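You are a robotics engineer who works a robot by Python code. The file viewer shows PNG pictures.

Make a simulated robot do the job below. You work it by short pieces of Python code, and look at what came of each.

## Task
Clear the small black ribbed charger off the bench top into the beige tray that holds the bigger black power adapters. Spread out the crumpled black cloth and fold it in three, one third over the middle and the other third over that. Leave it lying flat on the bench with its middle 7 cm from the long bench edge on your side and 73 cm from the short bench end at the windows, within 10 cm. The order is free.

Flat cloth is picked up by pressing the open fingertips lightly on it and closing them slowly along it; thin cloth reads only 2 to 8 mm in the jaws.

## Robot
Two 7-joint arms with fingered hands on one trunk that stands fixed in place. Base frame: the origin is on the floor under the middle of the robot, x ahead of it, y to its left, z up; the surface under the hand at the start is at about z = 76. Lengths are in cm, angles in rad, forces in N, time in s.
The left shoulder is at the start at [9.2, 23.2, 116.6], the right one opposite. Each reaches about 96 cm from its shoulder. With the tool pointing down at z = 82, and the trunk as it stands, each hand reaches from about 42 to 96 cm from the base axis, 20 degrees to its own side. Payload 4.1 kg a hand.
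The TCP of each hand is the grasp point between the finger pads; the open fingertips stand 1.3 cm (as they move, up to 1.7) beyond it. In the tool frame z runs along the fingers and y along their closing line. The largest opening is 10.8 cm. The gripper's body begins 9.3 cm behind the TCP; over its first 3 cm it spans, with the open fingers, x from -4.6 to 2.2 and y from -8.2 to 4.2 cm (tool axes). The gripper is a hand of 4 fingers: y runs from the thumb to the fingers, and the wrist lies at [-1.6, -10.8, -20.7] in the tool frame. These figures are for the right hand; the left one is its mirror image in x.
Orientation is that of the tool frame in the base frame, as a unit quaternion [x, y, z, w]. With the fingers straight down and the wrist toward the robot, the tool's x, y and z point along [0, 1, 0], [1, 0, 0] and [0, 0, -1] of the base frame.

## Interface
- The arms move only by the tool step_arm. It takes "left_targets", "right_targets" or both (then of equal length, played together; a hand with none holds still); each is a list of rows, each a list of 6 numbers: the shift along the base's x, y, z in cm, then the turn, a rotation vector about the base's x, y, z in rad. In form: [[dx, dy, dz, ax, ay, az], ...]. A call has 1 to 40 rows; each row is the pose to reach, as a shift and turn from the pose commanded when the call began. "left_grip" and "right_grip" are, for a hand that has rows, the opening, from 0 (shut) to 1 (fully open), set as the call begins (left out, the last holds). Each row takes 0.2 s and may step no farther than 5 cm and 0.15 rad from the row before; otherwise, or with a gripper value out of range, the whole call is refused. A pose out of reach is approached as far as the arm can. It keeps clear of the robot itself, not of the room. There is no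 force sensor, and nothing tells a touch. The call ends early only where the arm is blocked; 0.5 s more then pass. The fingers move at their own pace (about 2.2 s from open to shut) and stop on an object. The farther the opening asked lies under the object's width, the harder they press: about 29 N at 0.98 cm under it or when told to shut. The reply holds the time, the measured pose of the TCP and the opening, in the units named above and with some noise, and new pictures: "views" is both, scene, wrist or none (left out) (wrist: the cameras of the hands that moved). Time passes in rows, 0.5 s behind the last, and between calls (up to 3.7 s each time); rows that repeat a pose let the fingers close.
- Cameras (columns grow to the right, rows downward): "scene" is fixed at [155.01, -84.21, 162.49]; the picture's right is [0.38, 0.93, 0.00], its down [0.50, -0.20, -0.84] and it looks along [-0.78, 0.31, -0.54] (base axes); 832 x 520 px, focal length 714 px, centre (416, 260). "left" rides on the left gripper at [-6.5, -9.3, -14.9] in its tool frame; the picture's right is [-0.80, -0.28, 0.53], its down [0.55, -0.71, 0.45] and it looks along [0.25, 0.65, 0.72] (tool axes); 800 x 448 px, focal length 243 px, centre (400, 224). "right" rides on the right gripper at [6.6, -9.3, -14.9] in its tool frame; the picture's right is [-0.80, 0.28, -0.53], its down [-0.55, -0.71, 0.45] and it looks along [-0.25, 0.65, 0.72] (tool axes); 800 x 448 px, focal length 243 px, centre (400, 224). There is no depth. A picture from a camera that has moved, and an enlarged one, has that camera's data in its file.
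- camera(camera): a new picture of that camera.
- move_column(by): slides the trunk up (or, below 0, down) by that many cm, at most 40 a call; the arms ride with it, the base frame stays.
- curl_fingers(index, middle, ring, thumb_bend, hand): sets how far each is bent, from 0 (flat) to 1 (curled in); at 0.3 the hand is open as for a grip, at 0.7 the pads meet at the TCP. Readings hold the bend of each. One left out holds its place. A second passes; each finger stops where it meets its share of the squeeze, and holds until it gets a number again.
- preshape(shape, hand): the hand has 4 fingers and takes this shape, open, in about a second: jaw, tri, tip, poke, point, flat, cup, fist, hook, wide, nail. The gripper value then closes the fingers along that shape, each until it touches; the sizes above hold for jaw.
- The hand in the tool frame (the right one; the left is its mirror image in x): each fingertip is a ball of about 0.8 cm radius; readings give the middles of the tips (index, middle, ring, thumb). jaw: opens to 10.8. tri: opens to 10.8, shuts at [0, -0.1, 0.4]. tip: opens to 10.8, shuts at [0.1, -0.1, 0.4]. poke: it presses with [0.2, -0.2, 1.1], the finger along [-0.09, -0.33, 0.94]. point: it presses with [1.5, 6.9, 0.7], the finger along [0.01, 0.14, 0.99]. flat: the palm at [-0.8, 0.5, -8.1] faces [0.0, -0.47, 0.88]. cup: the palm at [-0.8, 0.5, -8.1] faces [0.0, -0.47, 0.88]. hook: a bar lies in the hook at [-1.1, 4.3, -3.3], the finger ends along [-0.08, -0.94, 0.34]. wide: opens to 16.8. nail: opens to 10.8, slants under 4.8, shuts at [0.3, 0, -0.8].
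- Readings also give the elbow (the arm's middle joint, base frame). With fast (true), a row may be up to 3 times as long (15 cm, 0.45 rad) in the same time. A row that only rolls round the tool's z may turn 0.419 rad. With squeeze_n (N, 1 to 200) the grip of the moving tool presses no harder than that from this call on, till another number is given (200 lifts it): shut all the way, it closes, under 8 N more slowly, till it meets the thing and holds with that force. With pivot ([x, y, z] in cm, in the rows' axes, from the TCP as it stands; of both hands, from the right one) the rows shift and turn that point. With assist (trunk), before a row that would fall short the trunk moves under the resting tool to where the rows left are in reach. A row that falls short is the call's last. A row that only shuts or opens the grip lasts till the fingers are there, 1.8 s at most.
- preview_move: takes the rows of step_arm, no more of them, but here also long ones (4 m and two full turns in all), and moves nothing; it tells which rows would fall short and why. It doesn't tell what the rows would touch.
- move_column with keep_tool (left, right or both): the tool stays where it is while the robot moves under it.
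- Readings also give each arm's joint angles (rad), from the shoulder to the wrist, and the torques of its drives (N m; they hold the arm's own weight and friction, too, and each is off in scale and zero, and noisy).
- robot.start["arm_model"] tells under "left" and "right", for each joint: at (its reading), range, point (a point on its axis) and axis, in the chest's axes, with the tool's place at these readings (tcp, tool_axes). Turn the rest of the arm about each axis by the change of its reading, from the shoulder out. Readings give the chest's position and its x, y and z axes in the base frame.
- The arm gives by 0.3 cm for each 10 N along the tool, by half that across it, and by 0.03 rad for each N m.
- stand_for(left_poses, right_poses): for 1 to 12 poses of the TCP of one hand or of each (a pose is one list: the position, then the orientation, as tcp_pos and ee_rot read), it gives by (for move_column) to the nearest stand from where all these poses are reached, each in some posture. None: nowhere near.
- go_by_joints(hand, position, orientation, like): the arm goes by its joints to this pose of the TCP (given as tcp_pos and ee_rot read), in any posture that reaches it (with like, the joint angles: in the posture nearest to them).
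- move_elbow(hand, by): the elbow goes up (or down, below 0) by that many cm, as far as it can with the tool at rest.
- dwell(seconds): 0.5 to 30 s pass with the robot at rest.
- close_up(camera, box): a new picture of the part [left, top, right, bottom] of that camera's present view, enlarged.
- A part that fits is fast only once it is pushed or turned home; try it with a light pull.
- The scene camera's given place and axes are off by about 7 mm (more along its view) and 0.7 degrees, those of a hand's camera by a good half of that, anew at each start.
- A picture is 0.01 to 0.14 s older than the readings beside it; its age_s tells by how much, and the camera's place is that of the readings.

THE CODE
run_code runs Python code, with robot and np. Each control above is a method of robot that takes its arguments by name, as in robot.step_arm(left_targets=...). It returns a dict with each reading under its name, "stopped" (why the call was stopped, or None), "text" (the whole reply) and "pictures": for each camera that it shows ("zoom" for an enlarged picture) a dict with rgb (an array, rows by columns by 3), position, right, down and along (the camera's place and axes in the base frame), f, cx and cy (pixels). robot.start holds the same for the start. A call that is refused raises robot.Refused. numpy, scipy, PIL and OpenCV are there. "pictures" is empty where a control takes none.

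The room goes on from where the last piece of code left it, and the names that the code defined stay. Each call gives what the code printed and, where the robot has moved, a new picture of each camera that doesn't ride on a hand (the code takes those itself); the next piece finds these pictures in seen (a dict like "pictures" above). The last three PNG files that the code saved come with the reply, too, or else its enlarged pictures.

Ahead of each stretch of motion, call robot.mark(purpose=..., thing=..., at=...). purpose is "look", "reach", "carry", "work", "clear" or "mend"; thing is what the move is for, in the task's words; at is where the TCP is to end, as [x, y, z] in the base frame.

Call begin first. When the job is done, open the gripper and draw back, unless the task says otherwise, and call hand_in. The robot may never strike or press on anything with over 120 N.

Request:
begin()

```text
The code runs in /workdir/runs/start0.
time: 0.0
left_tcp_pos: [56.14, -0.89, 100.13]
left_ee_rot: [0.708, 0.706, 0.001, -0.001]
left_grip_width: 10.74
left_shape: jaw
left_bend: [0.3, 0.3, 0.3, 0.3]
left_fingertips: [[-0.94, 6.09, 0.37], [1.05, 6.18, 0.45], [2.79, 6.23, -0.05], [0.71, -6.16, 0.14]]
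left_joint angles: [1.656, 0.709, -1.258, 1.88, -2.012, 1.539, -1.616]
left_joint torques: [19.81, 9.11, 7.06, 0.4, -0.17, 0.2, 0.03]
left_elbow: [45.06, 33.79, 124.5]
right_tcp_pos: [40.93, -47.29, 108.3]
right_ee_rot: [0.707, 0.707, 0.0, -0.002]
right_grip_width: 10.78
right_shape: jaw
right_bend: [0.3, 0.3, 0.3, 0.3]
right_fingertips: [[0.8, 6.14, 0.39], [-1.04, 6.14, 0.39], [-2.76, 6.23, -0.01], [-0.66, -6.09, 0.23]]
right_joint angles: [-0.188, 1.41, 0.822, 2.046, -1.637, 1.597, -2.827]
right_joint torques: [4.45, 15.12, 8.86, -1.94, 0.66, -0.85, -0.01]
right_elbow: [5.67, -61.83, 110.48]
trunk travel left (down, up): [-65.0, 29.0]
chest position: [0.31, -0.16, 114.42]
chest axes: [[1.0, 0.0002, -0.0031], [-0.0002, 1.0, 0.0019], [0.0031, -0.0019, 1.0]]
at 0 s; pictures: scene
```

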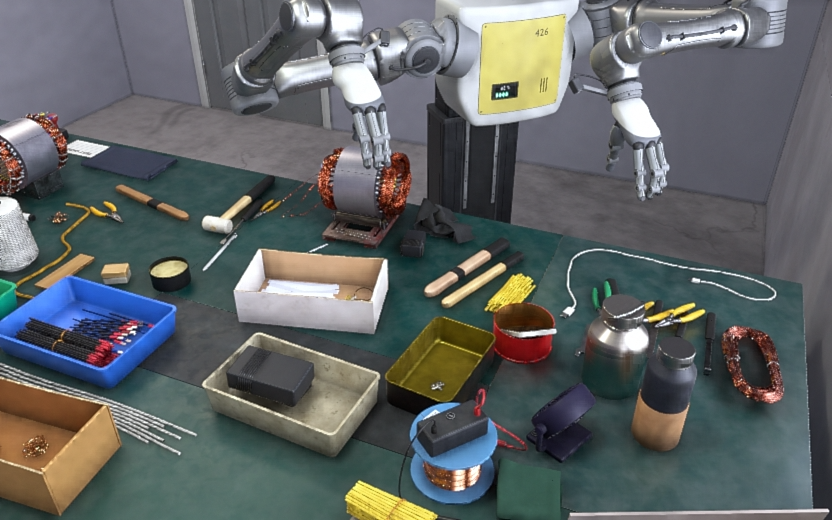

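```python
from PIL import Image
import json
print(robot.start.keys())
print(robot.start['arm_model'])
def save(p,name):
    Image.fromarray(np.asarray(p['rgb']).astype('uint8')).save(name)
r=robot.close_up(camera='scene',box=[370,170,510,280])
print(r['text']); z=r['pictures']['zoom']; print({k:v for k,v in z.items() if k!='rgb'}); save(z,'z1.png')
L0=robot.camera(camera='left')['pictures']['left']; save(L0,'l.png')
R0=robot.camera(camera='right')['pictures']['right']; save(R0,'r.png')
S0=robot.camera(camera='scene')['pictures']['scene']
for p in (L0,R0,S0): print({k:v for k,v in p.items() if k!='rgb'})
```

```text
dict_keys(['stopped', 'text', 'time', 'left_tcp_pos', 'left_ee_rot', 'left_grip_width', 'left_shape', 'left_bend', 'left_fingertips', 'left_joint angles', 'left_joint torques', 'left_elbow', 'right_tcp_pos', 'right_ee_rot', 'right_grip_width', 'right_shape', 'right_bend', 'right_fingertips', 'right_joint angles', 'right_joint torques', 'right_elbow', 'trunk travel left (down, up)', 'chest position', 'chest axes', 'pictures', 'arm_model'])
{'left': {'at': [1.65719, 0.70825, -1.25926, 1.87937, -2.01306, 1.53868, -1.6167], 'range': [[-1.15192, 2.96706], [-0.40143, 2.56563], [-2.56563, 2.56563], [0.03491, 2.51327], [-2.86234, 2.86234], [-2.00713, 2.00713], [-3.00197, 3.00197]], 'point': [[6.64, 16.78, 0.02], [8.8, 23.45, 2.27], [19.3, 27.54, 4.51], [44.89, 34.14, 9.95], [48.56, 23.77, 10.66], [44.64, 1.05, 6.83], [47.97, 1.04, 2.45]], 'axis': [[0.0009, -0.9559, -0.2937], [-0.0892, -0.2926, 0.9521], [-0.9138, -0.3563, -0.1951], [0.2064, 0.0065, -0.9784], [-0.0559, 0.9984, -0.0051], [0.7945, 0.0476, 0.6054], [-0.6062, 0.0022, 0.7953]], 'slides': [False, False, False, False, False, False, False], 'tcp': [55.57, -0.63, -13.8], 'tool_axes': [[-0.0001, 1.0, -0.0029], [1.0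, 0.0001, 0.0055], [0.0055, -0.0029, -1.0]]}, 'right': {'at': [-0.1885, 1.41092, 0.82222, 2.04605, -1.63764, 1.59698, -2.82674], 'range': [[-1.15192, 2.96706], [-0.40143, 2.56563], [-2.56563, 2.56563], [0.03491, 2.51327], [-2.86234, 2.86234], [-2.00713, 2.00713], [-3.00197, 3.00197]], 'point': [[6.64, -16.35, 0.08], [6.23, -23.7, 0.13], [5.28, -35.01, -1.59], [5.56, -61.91, -3.74], [14.28, -61.61, 2.99], [29.29, -48.43, 15.13], [32.62, -48.44, 10.75]], 'axis': [[-0.0009, -0.9548, 0.2973], [-0.9828, 0.0557, 0.1758], [-0.0827, -0.9852, -0.15], [-0.6078, -0.0694, 0.791], [0.7401, 0.3115, 0.596], [-0.2466, 0.9502, -0.1904], [0.6061, -0.0021, -0.7954]], 'slides': [False, False, False, False, False, False, False], 'tcp': [40.22, -46.86, -5.51], 'tool_axes': [[-0.0002, 1.0, -0.0028], [1.0, 0.0002, 0.0054], [0.0054, -0.0028, -1.0]]}}
4.73 times; it has an f, cx and cy of its own
{'position': array([155.01, -84.21, 162.49]), 'right': array([0.375, 0.927, 0.   ]), 'down': array([ 0.5041, -0.2039, -0.8392]), 'along': array([-0.778 ,  0.3147, -0.5438]), 'f': 3376.9, 'cx': 302.5, 'cy': 425.5, 'age_s': 0.071}
{'position': array([ 46.98,  -7.58, 114.98]), 'right': array([-0.2825, -0.7974, -0.5332]), 'down': array([-0.706 ,  0.5491, -0.4472]), 'along': array([ 0.6495,  0.2502, -0.718 ]), 'f': 243.1, 'cx': 400.0, 'cy': 224.0, 'age_s': 0.023}
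{'position': array([ 31.62, -40.74, 123.08]), 'right': array([ 0.2831, -0.799 ,  0.5306]), 'down': array([-0.7057, -0.5481, -0.449 ]), 'along': array([ 0.6496, -0.2473, -0.719 ]), 'f': 243.1, 'cx': 400.0, 'cy': 224.0, 'age_s': 0.034}
{'position': array([155.01, -84.21, 162.49]), 'right': array([0.375, 0.927, 0.   ]), 'down': array([ 0.5041, -0.2039, -0.8392]), 'along': array([-0.778 ,  0.3147, -0.5438]), 'f': 714.3, 'cx': 416.0, 'cy': 260.0, 'age_s': 0.071}
at 0 s; pictures: z1.png, l.png, r.png
```

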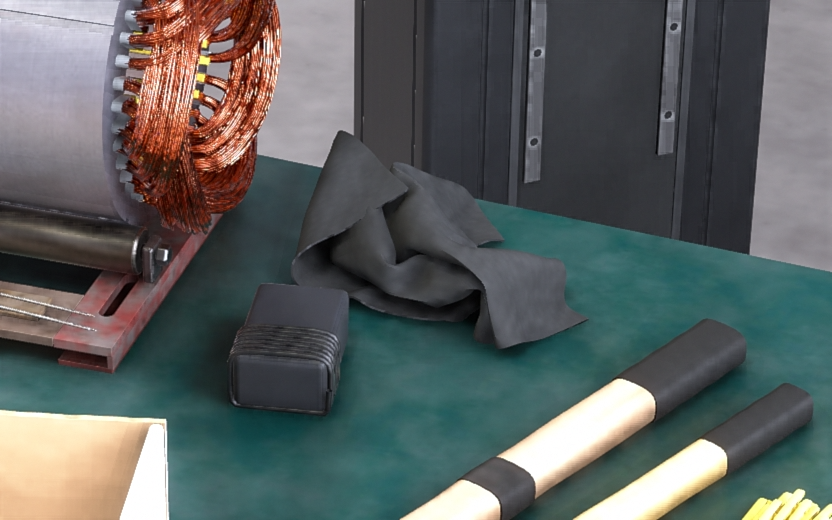

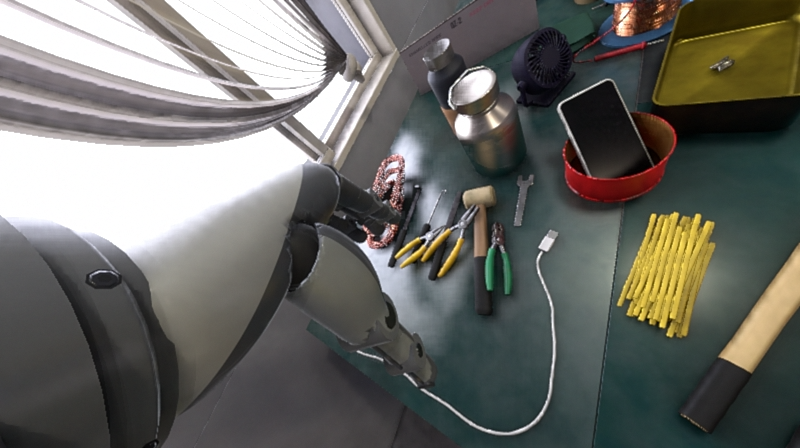

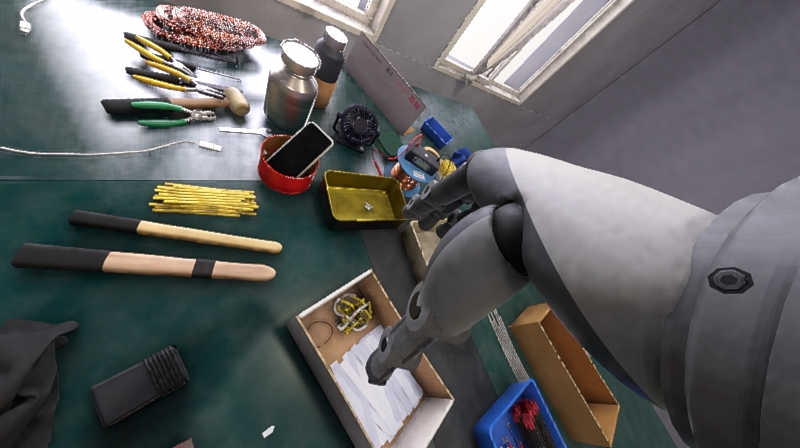

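```python
import cv2
def ray(p,u,v):
    d=np.array(p['along'])+np.array(p['right'])*(u-p['cx'])/p['f']+np.array(p['down'])*(v-p['cy'])/p['f']
    return d/np.linalg.norm(d)
def onz(p,u,v,z=76):
    d=ray(p,u,v); o=np.array(p['position']); return o+d*(z-o[2])/d[2]
def proj(p,X):
    X=np.asarray(X,float)-np.array(p['position']); a=X@np.array(p['along'])
    return np.stack([p['cx']+p['f']*(X@np.array(p['right']))/a, p['cy']+p['f']*(X@np.array(p['down']))/a],-1)
def tri(obs):
    A=np.zeros((3,3));b=np.zeros(3)
    for p,u,v in obs:
        d=ray(p,u,v);M=np.eye(3)-np.outer(d,d);A+=M;b+=M@np.array(p['position'])
    X=np.linalg.solve(A,b)
    return X,[np.round(proj(p,X)-[u,v],1).tolist() for p,u,v in obs]
def ortho(p,x0,x1,y0,y1,z=76,s=10,name=None,grid=5,gamma=1.0):
    # up = +x, left = +y
    xs=np.arange(x1,x0,-1/s); ys=np.arange(y1,y0,-1/s)
    Y,X=np.meshgrid(ys,xs)
    P=np.stack([X,Y,np.full_like(X,z)],-1)
    uv=proj(p,P).astype('float32')
    im=cv2.remap(np.ascontiguousarray(p['rgb']).astype('uint8'),uv[...,0],uv[...,1],cv2.INTER_CUBIC)
    if gamma!=1: im=(255*(im/255.)**gamma).astype('uint8')
    im=np.ascontiguousarray(im)
    if grid:
        ov=im.copy()
        for x in np.arange(np.ceil(x0/grid)*grid,x1,grid):
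            r=int((x1-x)*s); cv2.line(ov,(0,r),(im.shape[1],r),(255,255,255),1)
        for y in np.arange(np.ceil(y0/grid)*grid,y1,grid):
            c=int((y1-y)*s); cv2.line(ov,(c,0),(c,im.shape[0]),(255,255,255),1)
        im=cv2.addWeighted(ov,0.25,im,0.75,0)
        for x in np.arange(np.ceil(x0/grid)*grid,x1,grid):
            cv2.putText(im,'%g'%x,(2,int((x1-x)*s)-2),0,0.4,(255,255,0),1)
        for y in np.arange(np.ceil(y0/grid)*grid,y1,grid):
            cv2.putText(im,'%g'%y,(int((y1-y)*s)+2,12),0,0.4,(255,255,0),1)
    if name: Image.fromarray(im).save(name)
    return im
ortho(S0,10,115,-100,50,s=7,name='o1.png',grid=10)
ortho(R0,15,90,-60,45,s=9,name='o2.png',grid=10)
ortho(L0,15,90,-40,55,s=9,name='o3.png',grid=10)
for uv in [(802,283),(811,500),(560,235),(70,135),(300,182)]: print(uv,onz(S0,*uv))
```

```text
(802, 283) [70.29266578 38.37981318 76.        ]
(811, 500) [112.98289089  -4.73268998  76.        ]
(560, 235) [33.95012097  1.31952211 76.        ]
(70, 135) [ -73.3089466  -105.70444562   76.        ]
(300, 182) [-15.98507648 -48.5506348   76.        ]
at 0 s; pictures: o1.png, o2.png, o3.png
```

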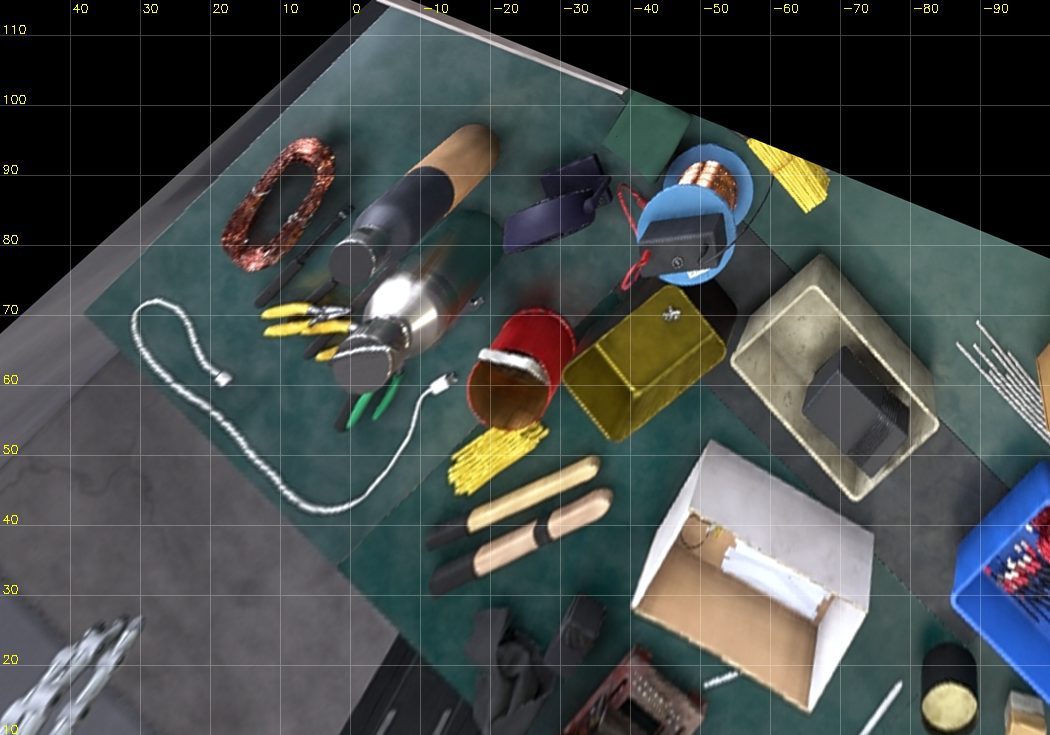

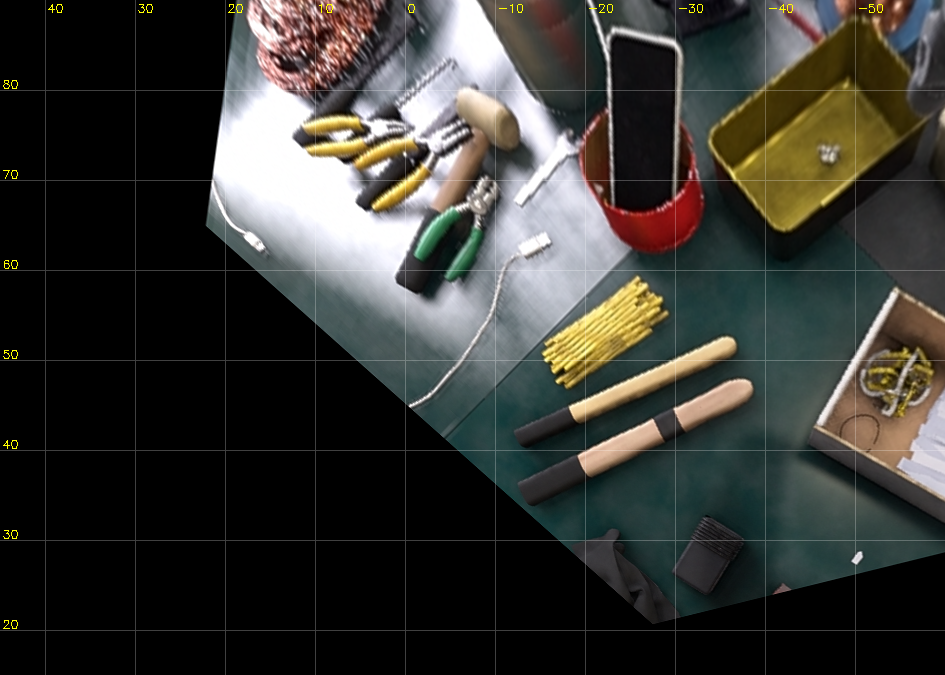

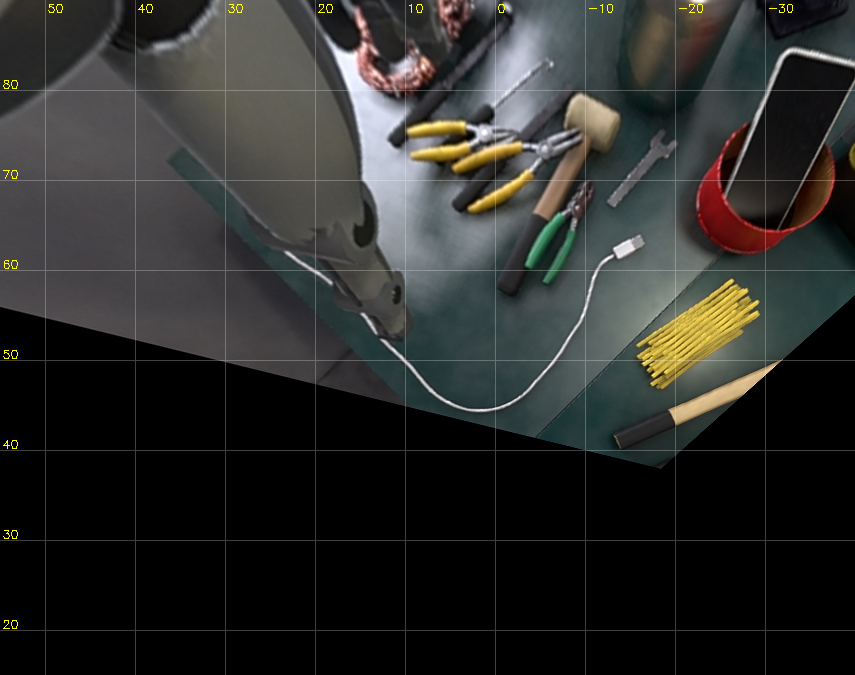

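```python
def zoom(cam,box,name=None,gamma=1.0):
    z=robot.close_up(camera=cam,box=box)['pictures']['zoom']
    if name:
        im=np.asarray(z['rgb']).astype('uint8')
        if gamma!=1: im=(255*(im/255.)**gamma).astype('uint8')
        Image.fromarray(im).save(name)
    return z
Zs=zoom('scene',[410,210,650,360],'a.png')
Zr=zoom('right',[0,120,320,300],'b.png')
Zl=zoom('left',[440,200,800,448],'c.png')
for p in (Zs,Zr,Zl): print(p['rgb'].shape,p['f'],p['cx'],p['cy'])
```

```text
(520, 832, 3) 2476.4 20.8 173.3
(448, 800, 3) 605.1 995.6 258.8
(448, 800, 3) 439.2 77.4 43.4
at 0 s; pictures: a.png, b.png, c.png
```

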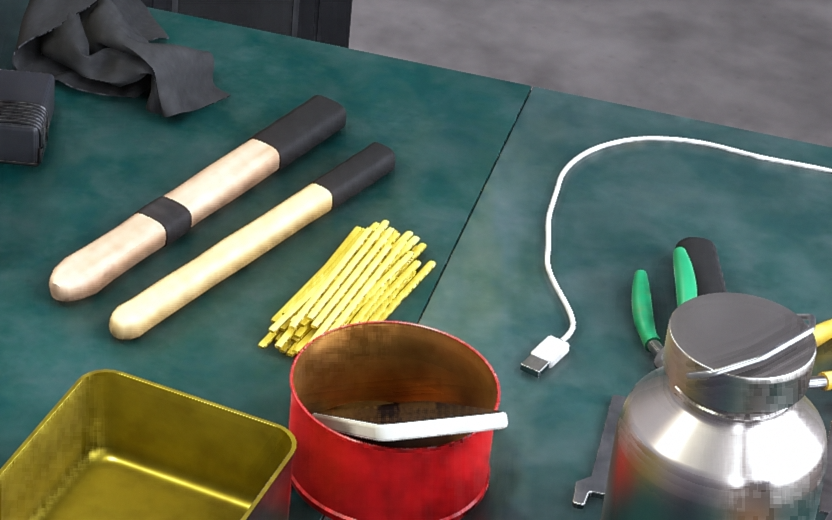

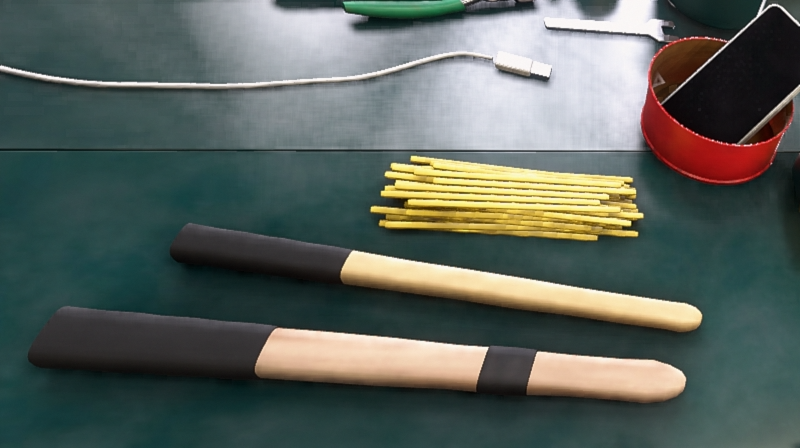

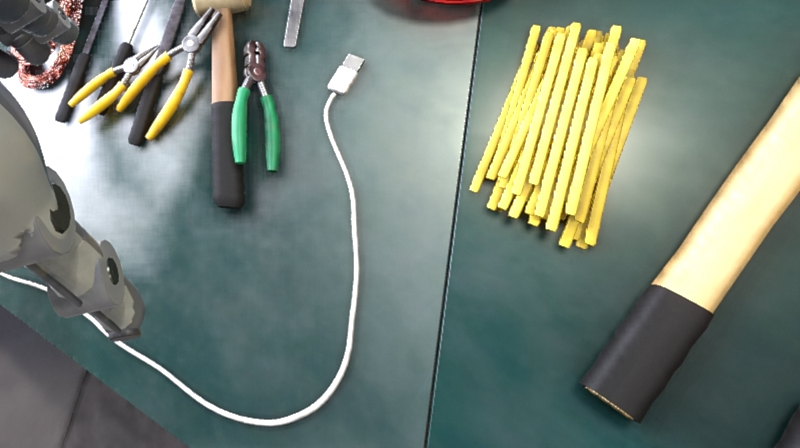

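```python
feat={'usb':[(Zs,548,352),(Zr,513,63),(Zl,343,79)],
'stick':[(Zs,434,263),(Zr,412,158),(Zl,473,189)],
'greenA':[(Zs,681,250),(Zl,239,160)],
'greenB':[(Zs,640,272),(Zr,345,7),(Zl,272,168)],
'handle_end':[(Zs,385,151),(Zr,180,243),(Zl,612,402)]}
for k,o in feat.items():
    print(k,tri(o))
    if len(o)==3: print('  LR',tri(o[1:]), '\n  SR',tri(o[:2]), '\n  SL',tri([o[0],o[2]]))
    print('  on76', [np.round(onz(*q,76.3),1) for q in o])
```

```text
usb (array([ 61.76056934, -14.26877104,  77.15726053]), [[-2.5, 3.0], [-3.4, -3.4], [1.4, -0.5]])
  LR (array([ 62.02747471, -14.27387173,  76.57438523]), [[-0.2, 0.1], [-0.1, -0.2]]) 
  SR (array([ 61.74723521, -14.35239388,  77.21096311]), [[-3.8, 2.5], [-2.4, -3.1]]) 
  SL (array([ 61.73169987, -14.12857222,  77.31268331]), [[-0.3, -0.0], [-0.2, -0.0]])
  on76 [array([ 60.6, -13.3,  76.3]), array([ 62.2, -14.1,  76.3]), array([ 62.1, -14.3,  76.3])]
stick (array([ 51.45566878, -15.78030202,  76.96208953]), [[-3.2, 4.0], [-5.2, -5.0], [2.9, 0.1]])
  LR (array([ 51.63153236, -15.82028394,  76.22136872]), [[-0.3, 0.2], [-0.1, -0.3]]) 
  SR (array([ 51.42130197, -15.88301495,  77.0398911 ]), [[-4.9, 3.0], [-4.3, -4.4]]) 
  SL (array([ 51.49038883, -15.60403352,  77.22637627]), [[0.0, 0.0], [0.1, 0.0]])
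  on76 [array([ 50.4, -14.9,  76.3]), array([ 51.6, -15.9,  76.3]), array([ 51.6, -15.8,  76.3])]
greenA (array([59.16220201, -3.99662554, 80.06637487]), [[-2.5, 0.3], [-1.9, -0.2]])
  on76 [array([54.8, -0.2, 76.3]), array([60.4, -3.7, 76.3])]
greenB (array([58.00676218, -5.82835783, 77.92305805]), [[-4.3, 4.5], [-4.9, -6.3], [1.2, 0.6]])
  LR (array([58.29943986, -5.7223397 , 77.09765798]), [[0.7, -0.1], [0.1, 0.4]]) 
  SR (array([57.95716263, -5.85890374, 77.91773618]), [[-5.2, 4.2], [-5.1, -5.7]]) 
  SL (array([58.04352822, -5.71644561, 78.23218154]), [[-1.6, 0.1], [-1.3, -0.1]])
  on76 [array([55.8, -3.8, 76.3]), array([58.7, -5.1, 76.3]), array([58.6, -5.7, 76.3])]
handle_end (array([ 40.94676746, -13.47124735,  78.04321238]), [[-4.4, 5.6], [-6.1, -9.1], [7.9, 6.1]])
  LR (array([ 40.96767899, -13.49305257,  77.08049297]), [[2.8, -0.6], [1.1, 2.5]]) 
  SR (array([ 40.79002579, -13.52008624,  78.09036856]), [[-6.2, 3.9], [-9.0, -7.0]]) 
  SL (array([ 41.25954591, -13.33332819,  78.59788304]), [[0.7, 0.3], [1.7, 0.6]])
  on76 [array([ 38.1, -11.4,  76.3]), array([ 41. , -13. ,  76.3]), array([ 40.9, -13.7,  76.3])]
at 0 s; pictures: none, as the robot has not moved
```

```python
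from scipy.spatial.transform import Rotation as Rot
from scipy.optimize import least_squares
calib=[]
for k in ['usb','stick','greenB']:
    o=feat[k]; calib.append((tri(o[1:])[0],o[0]))
def corr(p,par):
    q=dict(p); R=Rot.from_rotvec(par[:3]).as_matrix()
    for k in ('right','down','along'): q[k]=R@np.array(p[k])
    q['position']=np.array(p['position'])+par[3:6]; return q
def fit():
    def res(par):
        r=[]
        for X,(p,u,v) in calib:
            r+=list((proj(corr(p,par),X)-[u,v])/p['f']/0.0015)
        return r+list(par[:3]/0.008)+list(par[3:]/0.6)
    s=least_squares(res,np.zeros(6)); print(s.x,np.round(s.fun,2)); return s.x
SP=fit()
def SC(p): return corr(p,SP)
Zc=zoom('scene',[385,185,485,265],'a.png',0.6)
Zrc=zoom('right',[0,300,240,448],'b.png',0.6)
Zt=zoom('scene',[190,310,400,460],'c.png',0.8)
```

```text
[-0.00342518 -0.00398128 -0.00020447  0.07966844 -0.04450874 -0.12518108] [ 0.26 -0.55 -0.36  0.06  0.08  0.61 -0.43 -0.5  -0.03  0.13 -0.07 -0.21]
at 0 s; pictures: a.png, b.png, c.png
```

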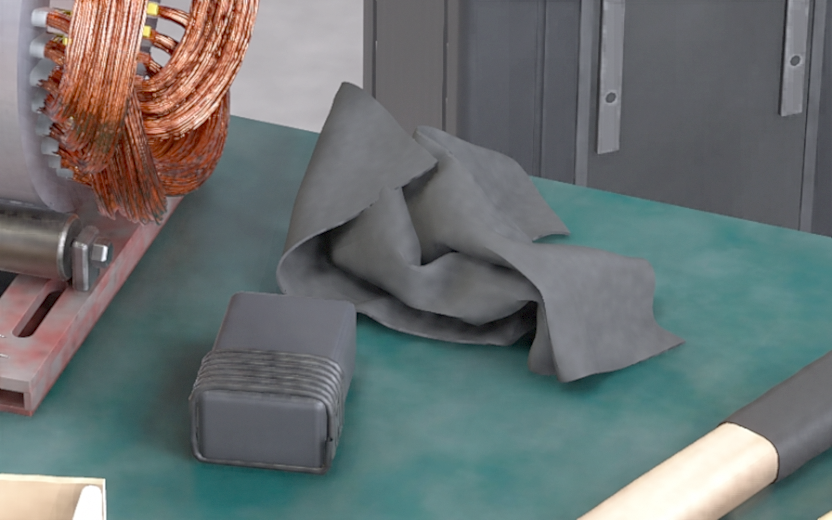

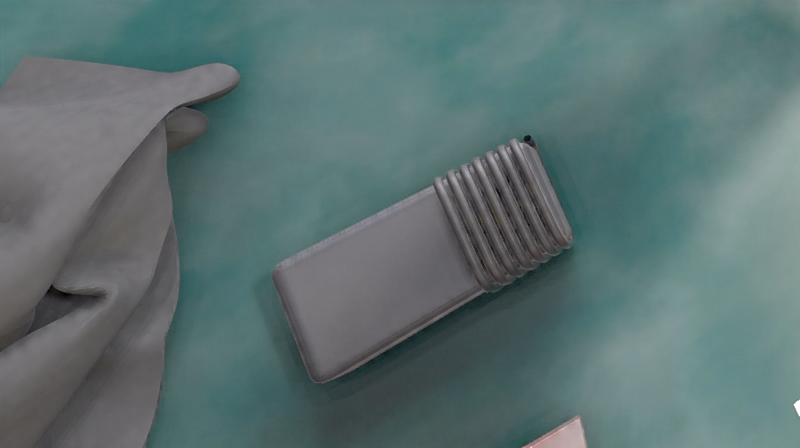

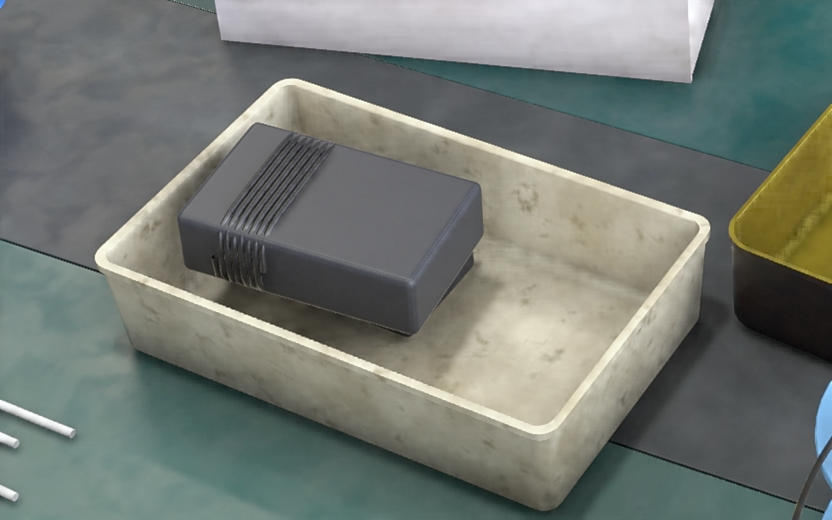

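```python
Zc_=SC(Zc); Zt_=SC(Zt); S=SC(S0)
for n,a,b in [('BR',(352,303),(277,272)),('BL',(237,294),(317,379)),('FR',(326,401),(528,146)),('FL',(202,392),(569,243)),('clothcorner',(684,341),(24,57)),('clothtip',(563,381),(239,75))]:
    print(n,tri([(Zc_,*a),(Zrc,*b)]))
print('bottom front', onz(Zc_,198,462),onz(Zc_,326,473))
# tray
for uv in [(135,349),(548,511),(699,320)]: print('tray bottom',onz(Zt_,*uv))
for zz in (81,82,83):
    print(zz,[np.round(onz(Zt_,*uv,zz),1) for uv in [(95,258),(545,440),(712,222),(290,78)]])
for uv in [(802,283),(811,500),(560,235),(70,135),(300,182)]: print(uv,onz(S,*uv))
print(onz(L0,306,329), onz(L0,440,420))
Ze=zoom('scene',[700,240,832,330],'a.png')
Zl2=zoom('left',[280,280,480,448],'b.png',0.7)
ortho(S,0,60,-60,0,s=14,name='c.png',grid=5,gamma=0.7)
```

```text
BR (array([ 26.67866787, -30.35429453,  78.81108939]), [[-4.5, 1.0], [-3.7, -2.9]])
BL (array([ 24.54250411, -33.77004772,  78.79163136]), [[-2.8, 0.4], [-2.1, -1.9]])
FR (array([ 32.51322404, -33.89874009,  78.98321961]), [[-9.0, 1.5], [-5.4, -5.2]])
FL (array([ 30.19159602, -37.51095508,  78.88157075]), [[-9.7, 0.7], [-5.5, -5.8]])
clothcorner (array([ 29.41290869, -18.51604305,  76.10394119]), [[-0.4, 0.1], [-0.3, -0.1]])
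clothtip (array([ 31.12617034, -24.02152504,  76.73064205]), [[0.9, -0.4], [0.9, 0.7]])
bottom front [ 30.12417212 -37.32238161  76.        ] [ 32.41715849 -33.52799151  76.        ]
tray bottom [ 62.64487292 -83.40042219  76.        ]
tray bottom [ 79.79085392 -67.82099687  76.        ]
tray bottom [ 71.03751346 -57.57911144  76.        ]
81 [array([ 61.2, -84.3,  81. ]), array([ 80.3, -67.8,  81. ]), array([ 69.9, -56.3,  81. ]), array([ 51.3, -73. ,  81. ])]
82 [array([ 62.4, -84.3,  82. ]), array([ 81.2, -68. ,  82. ]), array([ 70.9, -56.7,  82. ]), array([ 52.6, -73.1,  82. ])]
83 [array([ 63.5, -84.3,  83. ]), array([ 82.1, -68.2,  83. ]), array([ 72., -57.,  83.]), array([ 53.8, -73.2,  83. ])]
(802, 283) [71.5950756  36.81978392 76.        ]
(811, 500) [113.69409375  -5.57898127  76.        ]
(560, 235) [35.63644945  0.12391503 76.        ]
(70, 135) [ -70.38285485 -105.76105513   76.        ]
(300, 182) [-13.74016367 -49.23371012  76.        ]
[72.07153979 36.41604032 76.        ] [48.10976352 11.19353516 76.        ]
at 0 s; pictures: a.png, b.png, c.png
```

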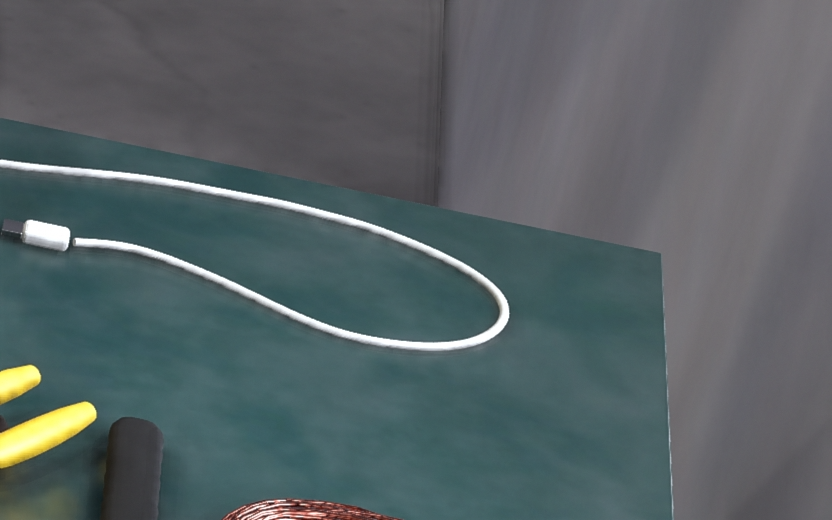

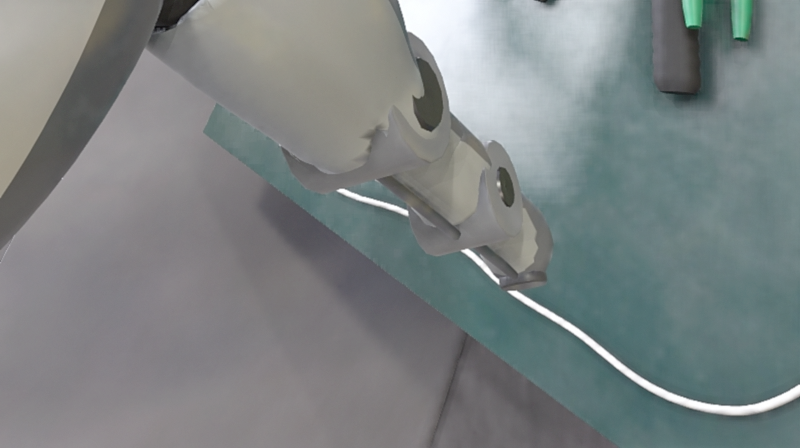

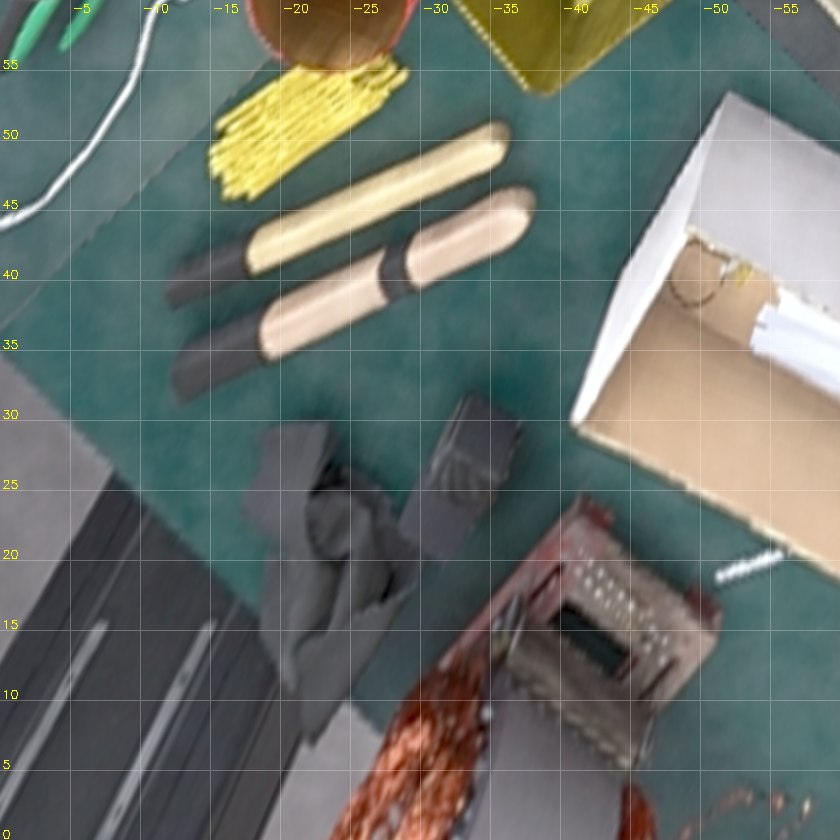

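```python
C0=np.array([72.0,36.6,0]); A=np.array([-1,-1,0])/2**.5; B=np.array([1,-1,0])/2**.5
def W(a,b,z=76): return C0+a*A+b*B+np.array([0,0,z])
def AB(X): X=np.asarray(X,float); return np.stack([(X-C0)@A,(X-C0)@B,X[...,2]],-1)
Zst=SC(zoom('scene',[290,125,450,260],'a.png',0.8))
print(Zst['rgb'].shape)
def orthoB(p,a0,a1,b0,b1,z=76,s=20,name=None,grid=5,gamma=0.6):
    # up = +b, right = +a
    aa=np.arange(a0,a1,1/s); bb=np.arange(b1,b0,-1/s)
    Aa,Bb=np.meshgrid(aa,bb)
    P=C0+Aa[...,None]*A+Bb[...,None]*B+np.array([0,0,z])
    uv=proj(p,P).astype('float32')
    im=cv2.remap(np.ascontiguousarray(p['rgb']).astype('uint8'),uv[...,0],uv[...,1],cv2.INTER_CUBIC)
    im=np.ascontiguousarray((255*(im/255.)**gamma).astype('uint8'))
    if grid:
        ov=im.copy()
        for b in np.arange(np.ceil(b0/grid)*grid,b1,grid):
            r=int((b1-b)*s); cv2.line(ov,(0,r),(im.shape[1],r),(255,255,255),1)
        for a in np.arange(np.ceil(a0/grid)*grid,a1,grid):
            c=int((a-a0)*s); cv2.line(ov,(c,0),(c,im.shape[0]),(255,255,255),1)
        im=cv2.addWeighted(ov,0.25,im,0.75,0)
        for b in np.arange(np.ceil(b0/grid)*grid,b1,grid):
            cv2.putText(im,'%g'%b,(2,int((b1-b)*s)-2),0,0.45,(255,255,0),1)
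        for a in np.arange(np.ceil(a0/grid)*grid,a1,grid):
            cv2.putText(im,'%g'%a,(int((a-a0)*s)+2,12),0,0.45,(255,255,0),1)
    if name: Image.fromarray(im).save(name)
    return im
Zw=SC(zoom('scene',[310,160,570,320]))
orthoB(Zw,50,105,-5,45,s=16,name='b.png')
orthoB(R0,50,105,-5,45,s=16,name='c.png')
```

```text
(520, 832, 3)
at 0 s; pictures: a.png, b.png, c.png
```

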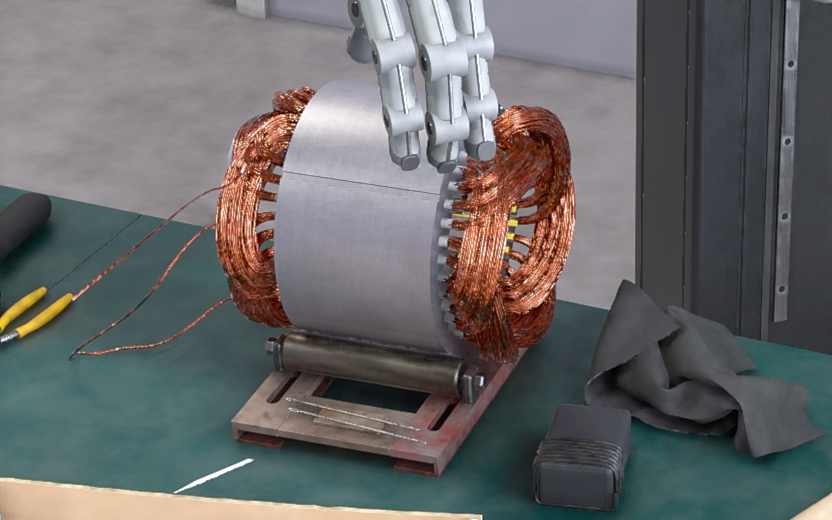

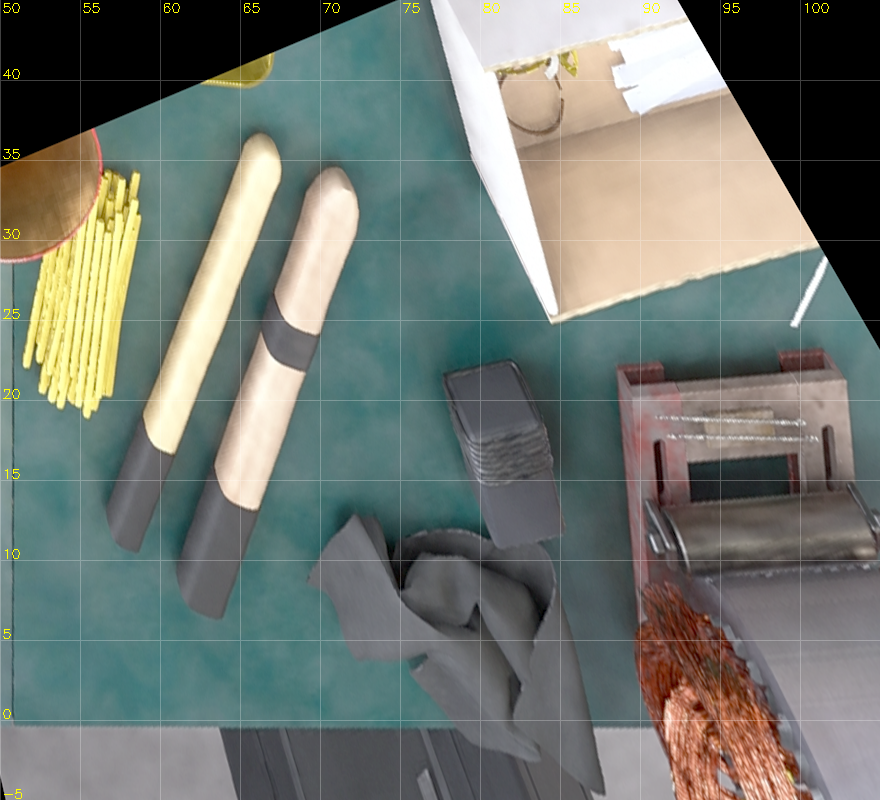

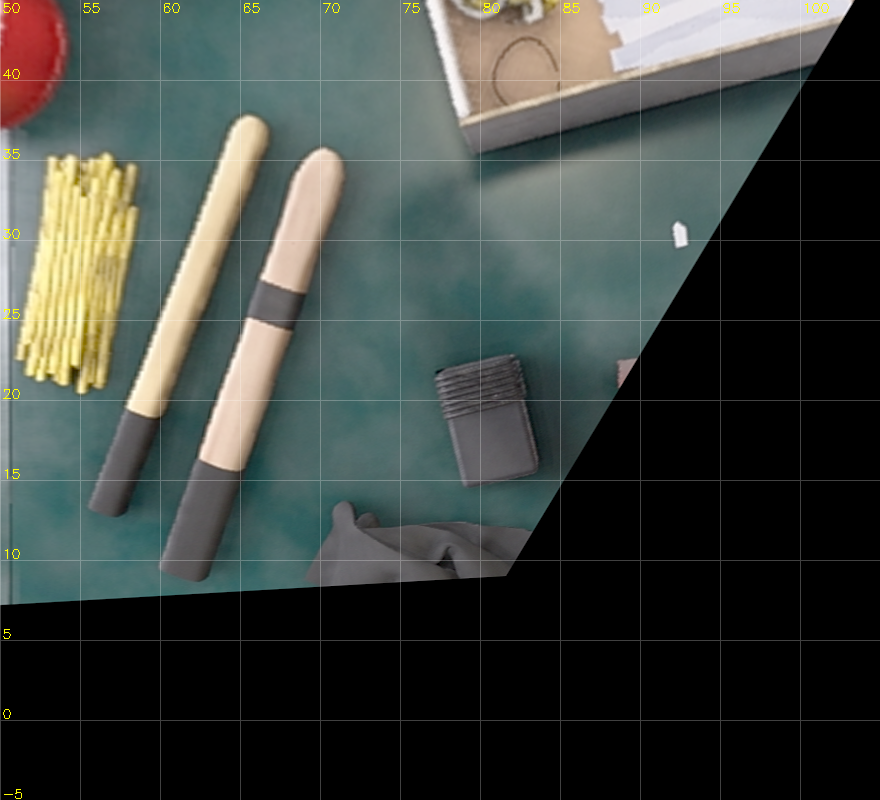

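```python
def draw(p,curves,name,gamma=0.8):
    im=np.ascontiguousarray((255*(np.asarray(p['rgb'])/255.)**gamma).astype('uint8'))
    for cv_,col in curves:
        uv=proj(p,np.array(cv_)); 
        if len(uv)==1: cv2.circle(im,tuple(int(x) for x in uv[0]),4,col,1)
        else: cv2.polylines(im,[uv.astype('int32')],False,col,1,cv2.LINE_AA)
    Image.fromarray(im).save(name)
def ring(a,b,z,r): return [W(a,b+r*np.cos(t),z+r*np.sin(t)) for t in np.linspace(0,2*np.pi,60)]
bc,zc=11.0,87.5
draw(Zst,[(ring(90,bc,zc,8.3),(0,255,0)),(ring(100,bc,zc,8.3),(0,255,0)),(ring(86,bc,zc,7),(255,255,0)),(ring(104,bc,zc,7),(255,255,0))],'a.png')
AM=robot.start['arm_model']
CH=np.array(robot.start['chest position']); CA=np.array(robot.start['chest axes'])
def fk(hand,q,dz=0):
    m=AM[hand]; R=np.eye(3); t=np.zeros(3); pts=[]
    for i in range(7):
        p=np.array(m['point'][i]); ax=np.array(m['axis'][i]); ax=ax/np.linalg.norm(ax)
        pts.append(R@p+t)
        Ri=Rot.from_rotvec(ax*(q[i]-m['at'][i])).as_matrix()
        t=R@(p-Ri@p)+t; R=R@Ri
    tcp=R@np.array(m['tcp'])+t; Rt=R@np.array(m['tool_axes']).T
    off=CH+[0,0,dz]
    return CA.T@tcp+off, CA.T@Rt, np.array(pts)@CA+off
for h in ('left','right'):
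    print(fk(h,robot.start[h+'_joint angles']))
```

```text
(array([ 55.80308311,  -0.73351818, 100.44123165]), array([[-1.26503544e-03,  1.00001881e+00,  8.56516318e-04],
       [ 1.00000257e+00,  1.24518341e-03, -2.31249067e-03],
       [-2.31361375e-03,  8.53532038e-04, -1.00002290e+00]]), array([[  6.946706  ,  16.62129   , 114.451298  ],
       [  9.11256591,  23.2882091 , 116.70481142],
       [ 19.61635471,  27.38738889, 118.9101459 ],
       [ 45.21896292,  34.00976575, 124.2633689 ],
       [ 48.89569798,  23.64065246, 124.95184113],
       [ 44.96708304,   0.92193686, 121.12291149],
       [ 48.27672071,   0.91831136, 116.72745274]]))
(array([ 40.51810002, -46.98417239, 108.68708245]), array([[-9.69856565e-04,  1.00001611e+00,  2.39132302e-03],
       [ 1.00000523e+00,  9.47974714e-04,  3.67657593e-04],
       [ 3.65810121e-04,  2.39184713e-03, -1.00002218e+00]]), array([[  6.953518  , -16.508824  , 114.448351  ],
       [  6.54621116, -23.85906126, 114.4854614 ],
       [  5.59387391, -35.1643911 , 112.73619467],
       [  5.87373019, -62.05820354, 110.50950335],
       [ 14.6124738 , -61.77583211, 117.21600634],
       [ 29.6514382 , -48.62782557, 129.35493831],
       [ 32.96825881, -48.62142012, 124.96490051]]))
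at 0 s; pictures: a.png
```

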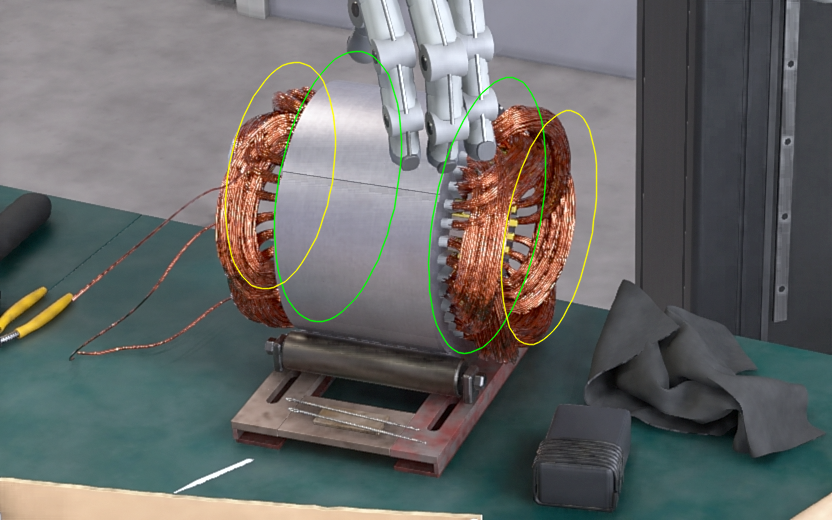

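```python
def Rtool(yaw,pitch=0,roll=0):
    # yaw deg: direction of tool y; pitch>0: fingers tilt toward +y (wrist goes back); roll>0: hand's top leans to tool +x
    y=np.array([np.cos(np.radians(yaw)),np.sin(np.radians(yaw)),0]); z=np.array([0,0,-1.]); x=np.cross(y,z)
    R=np.stack([x,y,z],1)
    return R@Rot.from_rotvec([0,-np.radians(roll),0]).as_matrix()@Rot.from_rotvec([-np.radians(pitch),0,0]).as_matrix()
def quat(R): return Rot.from_matrix(R).as_quat().tolist()
print(Rtool(0,20,0)[:,2],Rtool(0,0,20)[:,2])
def pose(p,R): return list(map(float,p))+quat(R)
ch=np.array([28.5,-33.9,77.6]); tr=np.array([72,-65,79.])
for yaw,pitch,roll in [(-32,0,0),(-32,0,20),(-32,-15,20),(-32,-25,15),(57,0,0),(57,-20,0),(148,0,0),(148,0,-15),(-122,0,0)]:
    r=robot.stand_for(right_poses=[pose(ch,Rtool(yaw,pitch,roll))]); print(yaw,pitch,roll,r['text'])
for yaw,pitch,roll in [(-45,0,0),(-45,0,20),(-45,-15,20),(-45,15,0),(45,0,0)]:
    r=robot.stand_for(right_poses=[pose(tr,Rtool(yaw,pitch,roll))]); print('tray',yaw,pitch,roll,r['text'])
```

```text
[ 0.34202014  0.         -0.93969262] [ 0.         -0.34202014 -0.93969262]
-32 0 0 by: 10.0
-32 0 20 by: 10.0
-32 -15 20 by: 10.0
-32 -25 15 by: 0.0
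57 0 0 by: 0.0
57 -20 0 by: 0.0
148 0 0 by: 0.0
148 0 -15 by: 0.0
-122 0 0 by: 0.0
tray -45 0 0 by: -10.0
tray -45 0 20 by: -10.0
tray -45 -15 20 by: None
tray -45 15 0 by: -10.0
tray 45 0 0 by: None
at 0 s; pictures: scene
```

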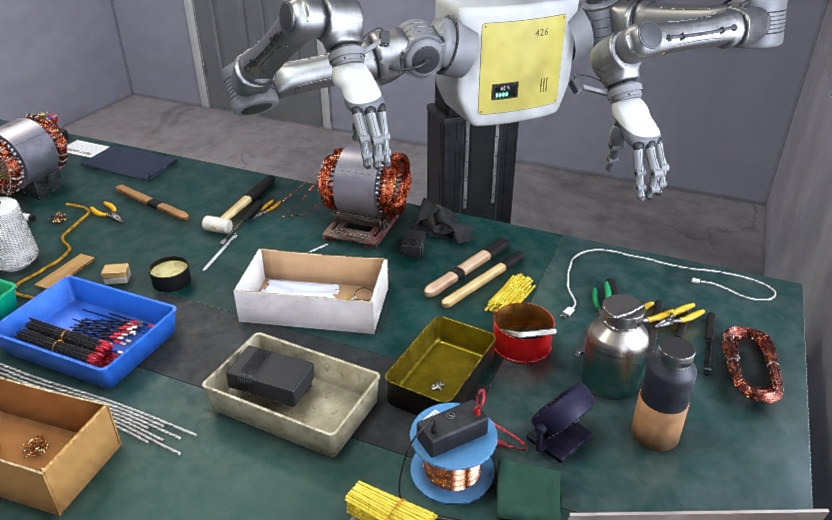

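```python
def fkfast(hand,q,dz=0):
    m=AM[hand]; R=np.eye(3); t=np.zeros(3); pts=[]; axs=[]
    for i in range(7):
        p=m['_p'][i]; ax=m['_a'][i]; K=m['_K'][i]; th=q[i]-m['at'][i]
        pts.append(R@p+t); axs.append(R@ax)
        Ri=np.eye(3)+np.sin(th)*K+(1-np.cos(th))*K@K
        t=R@(p-Ri@p)+t; R=R@Ri
    tcp=R@m['_t']+t; Rt=R@m['_R']
    off=CH+[0,0,dz]
    return CA.T@tcp+off+np.array([0.35,-0.2,-0.33]), CA.T@Rt, np.array(pts)@CA+off, np.array(axs)@CA
for h in ('left','right'):
    m=AM[h]; m['_p']=np.array(m['point']); a=np.array(m['axis']); m['_a']=a/np.linalg.norm(a,axis=1)[:,None]
    m['_K']=[np.array([[0,-x[2],x[1]],[x[2],0,-x[0]],[-x[1],x[0],0]]) for x in m['_a']]; m['_t']=np.array(m['tcp']); m['_R']=np.array(m['tool_axes']).T
    m['_lo'],m['_hi']=np.array(m['range']).T
def ik(hand,p,R,q0,dz=0,it=80):
    m=AM[hand]; q=np.array(q0,float)
    for k in range(it):
        t,Rt,pts,axs=fkfast(hand,q,dz)
        e=np.r_[(p-t)/30,Rot.from_matrix(R@Rt.T).as_rotvec()]
        if np.linalg.norm(e)<1e-3: return q,True
        J=np.r_[np.cross(axs,t-pts).T/30,axs.T]
        free=np.ones(7)
        for _ in range(3):
            Jf=J*free; dq=Jf.T@np.linalg.solve(Jf@Jf.T+1e-3*np.eye(6),e)
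            bad=((q+dq<m['_lo']+.03)&(dq<0))|((q+dq>m['_hi']-.03)&(dq>0))
            if not (bad&(free>0)).any(): break
            free[bad]=0
        dq*=min(1,0.3/ (np.abs(dq).max()+1e-9)); q=np.clip(q+dq,m['_lo']+.02,m['_hi']-.02)
    return q,False
def path(p0,R0,p1,R1,n=None,step=4.0,ang=0.13):
    rv=Rot.from_matrix(R1@R0.T).as_rotvec()
    if n is None: n=int(max(1,np.ceil(max(np.linalg.norm(p1-p0)/step,np.linalg.norm(rv)/ang))))
    return [(p0+(p1-p0)*k/n,Rot.from_rotvec(rv*k/n).as_matrix()@R0) for k in range(1,n+1)]
def rows(p0,R0,pp): return [list(map(float,np.r_[p-p0,Rot.from_matrix(R@R0.T).as_rotvec()])) for p,R in pp]
cur={h:(np.array(robot.start[h+'_tcp_pos']),Rot.from_quat(robot.start[h+'_ee_rot']).as_matrix()) for h in ('left','right')}
p0,Rr0=cur['right']
for yaw,pitch,roll in [(-32,0,15),(-32,-25,15),(57,0,0),(57,-20,0)]:
    R=Rtool(yaw,pitch,roll)
    r=robot.preview_move(right_targets=rows(p0,Rr0,[(ch+[3,0,14],R),(ch,R)])); print(yaw,pitch,roll,r['text'])
for yaw,pitch,roll in [(-45,0,0),(-45,15,0),(-45,30,0)]:
    R=Rtool(yaw,pitch,roll)
    r=robot.preview_move(right_targets=rows(p0,Rr0,[(tr+[-3,2,14],R),(tr,R)])); print(yaw,pitch,roll,r['text'])
```

```text
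-32 0 15 right hand would fall short: row 1, 2 (row 1: joint 4 at its end (1 is at the shoulder); short by 9.0 cm and 0.227 rad; the last pose is in reach with the trunk moved by 5.0 cm; with assist the robot looks for a place from which the rows are in reach)
right fingertips at the last pose, as now bent (base frame): [[33.9, -36.4, 77.1], [33.0, -38.0, 77.6], [32.2, -39.3, 78.5], [22.8, -31.2, 77.7]]
-32 -25 15 every row is in reach
right fingertips at the last pose, as now bent (base frame): [[33.0, -36.5, 74.7], [32.1, -38.1, 75.1], [31.3, -39.6, 76.0], [23.6, -30.8, 80.2]]
57 0 0 right hand would fall short: row 1, 2 (row 1: joint 7 at its end (1 is at the shoulder); short by 17.9 cm and 0.768 rad; another posture of the arm reaches the last pose; with assist the robot looks for a place from which the rows are in reach)
right fingertips at the last pose, as now bent (base frame): [[30.9, -28.2, 77.4], [32.6, -29.1, 77.4], [34.1, -30.1, 77.8], [25.6, -39.3, 77.5]]
57 -20 0 right hand would fall short: row 1, 2 (row 1: joint 7 at its end (1 is at the shoulder); short by 16.8 cm and 0.75 rad; another posture of the arm reaches the last pose; with assist the robot looks for a place from which the rows are in reach)
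right fingertips at the last pose, as now bent (base frame): [[30.6, -28.6, 75.3], [32.3, -29.5, 75.3], [33.9, -30.4, 75.7], [25.8, -39.0, 79.6]]
-45 0 0 every row is in reach
right fingertips at the last pose, as now bent (base frame): [[76.8, -68.6, 78.8], [75.5, -70.0, 78.8], [74.3, -71.2, 79.2], [67.0, -61.1, 78.9]]
-45 15 0 every row is in reach
right fingertips at the last pose, as now bent (base frame): [[76.7, -68.5, 80.4], [75.4, -69.9, 80.4], [74.1, -71.1, 80.8], [67.2, -61.2, 77.4]]
-45 30 0 every row is in reach
right fingertips at the last pose, as now bent (base frame): [[76.4, -68.1, 81.9], [75.1, -69.5, 81.9], [73.7, -70.6, 82.3], [67.7, -61.7, 75.9]]
at 0 s; pictures: scene
```

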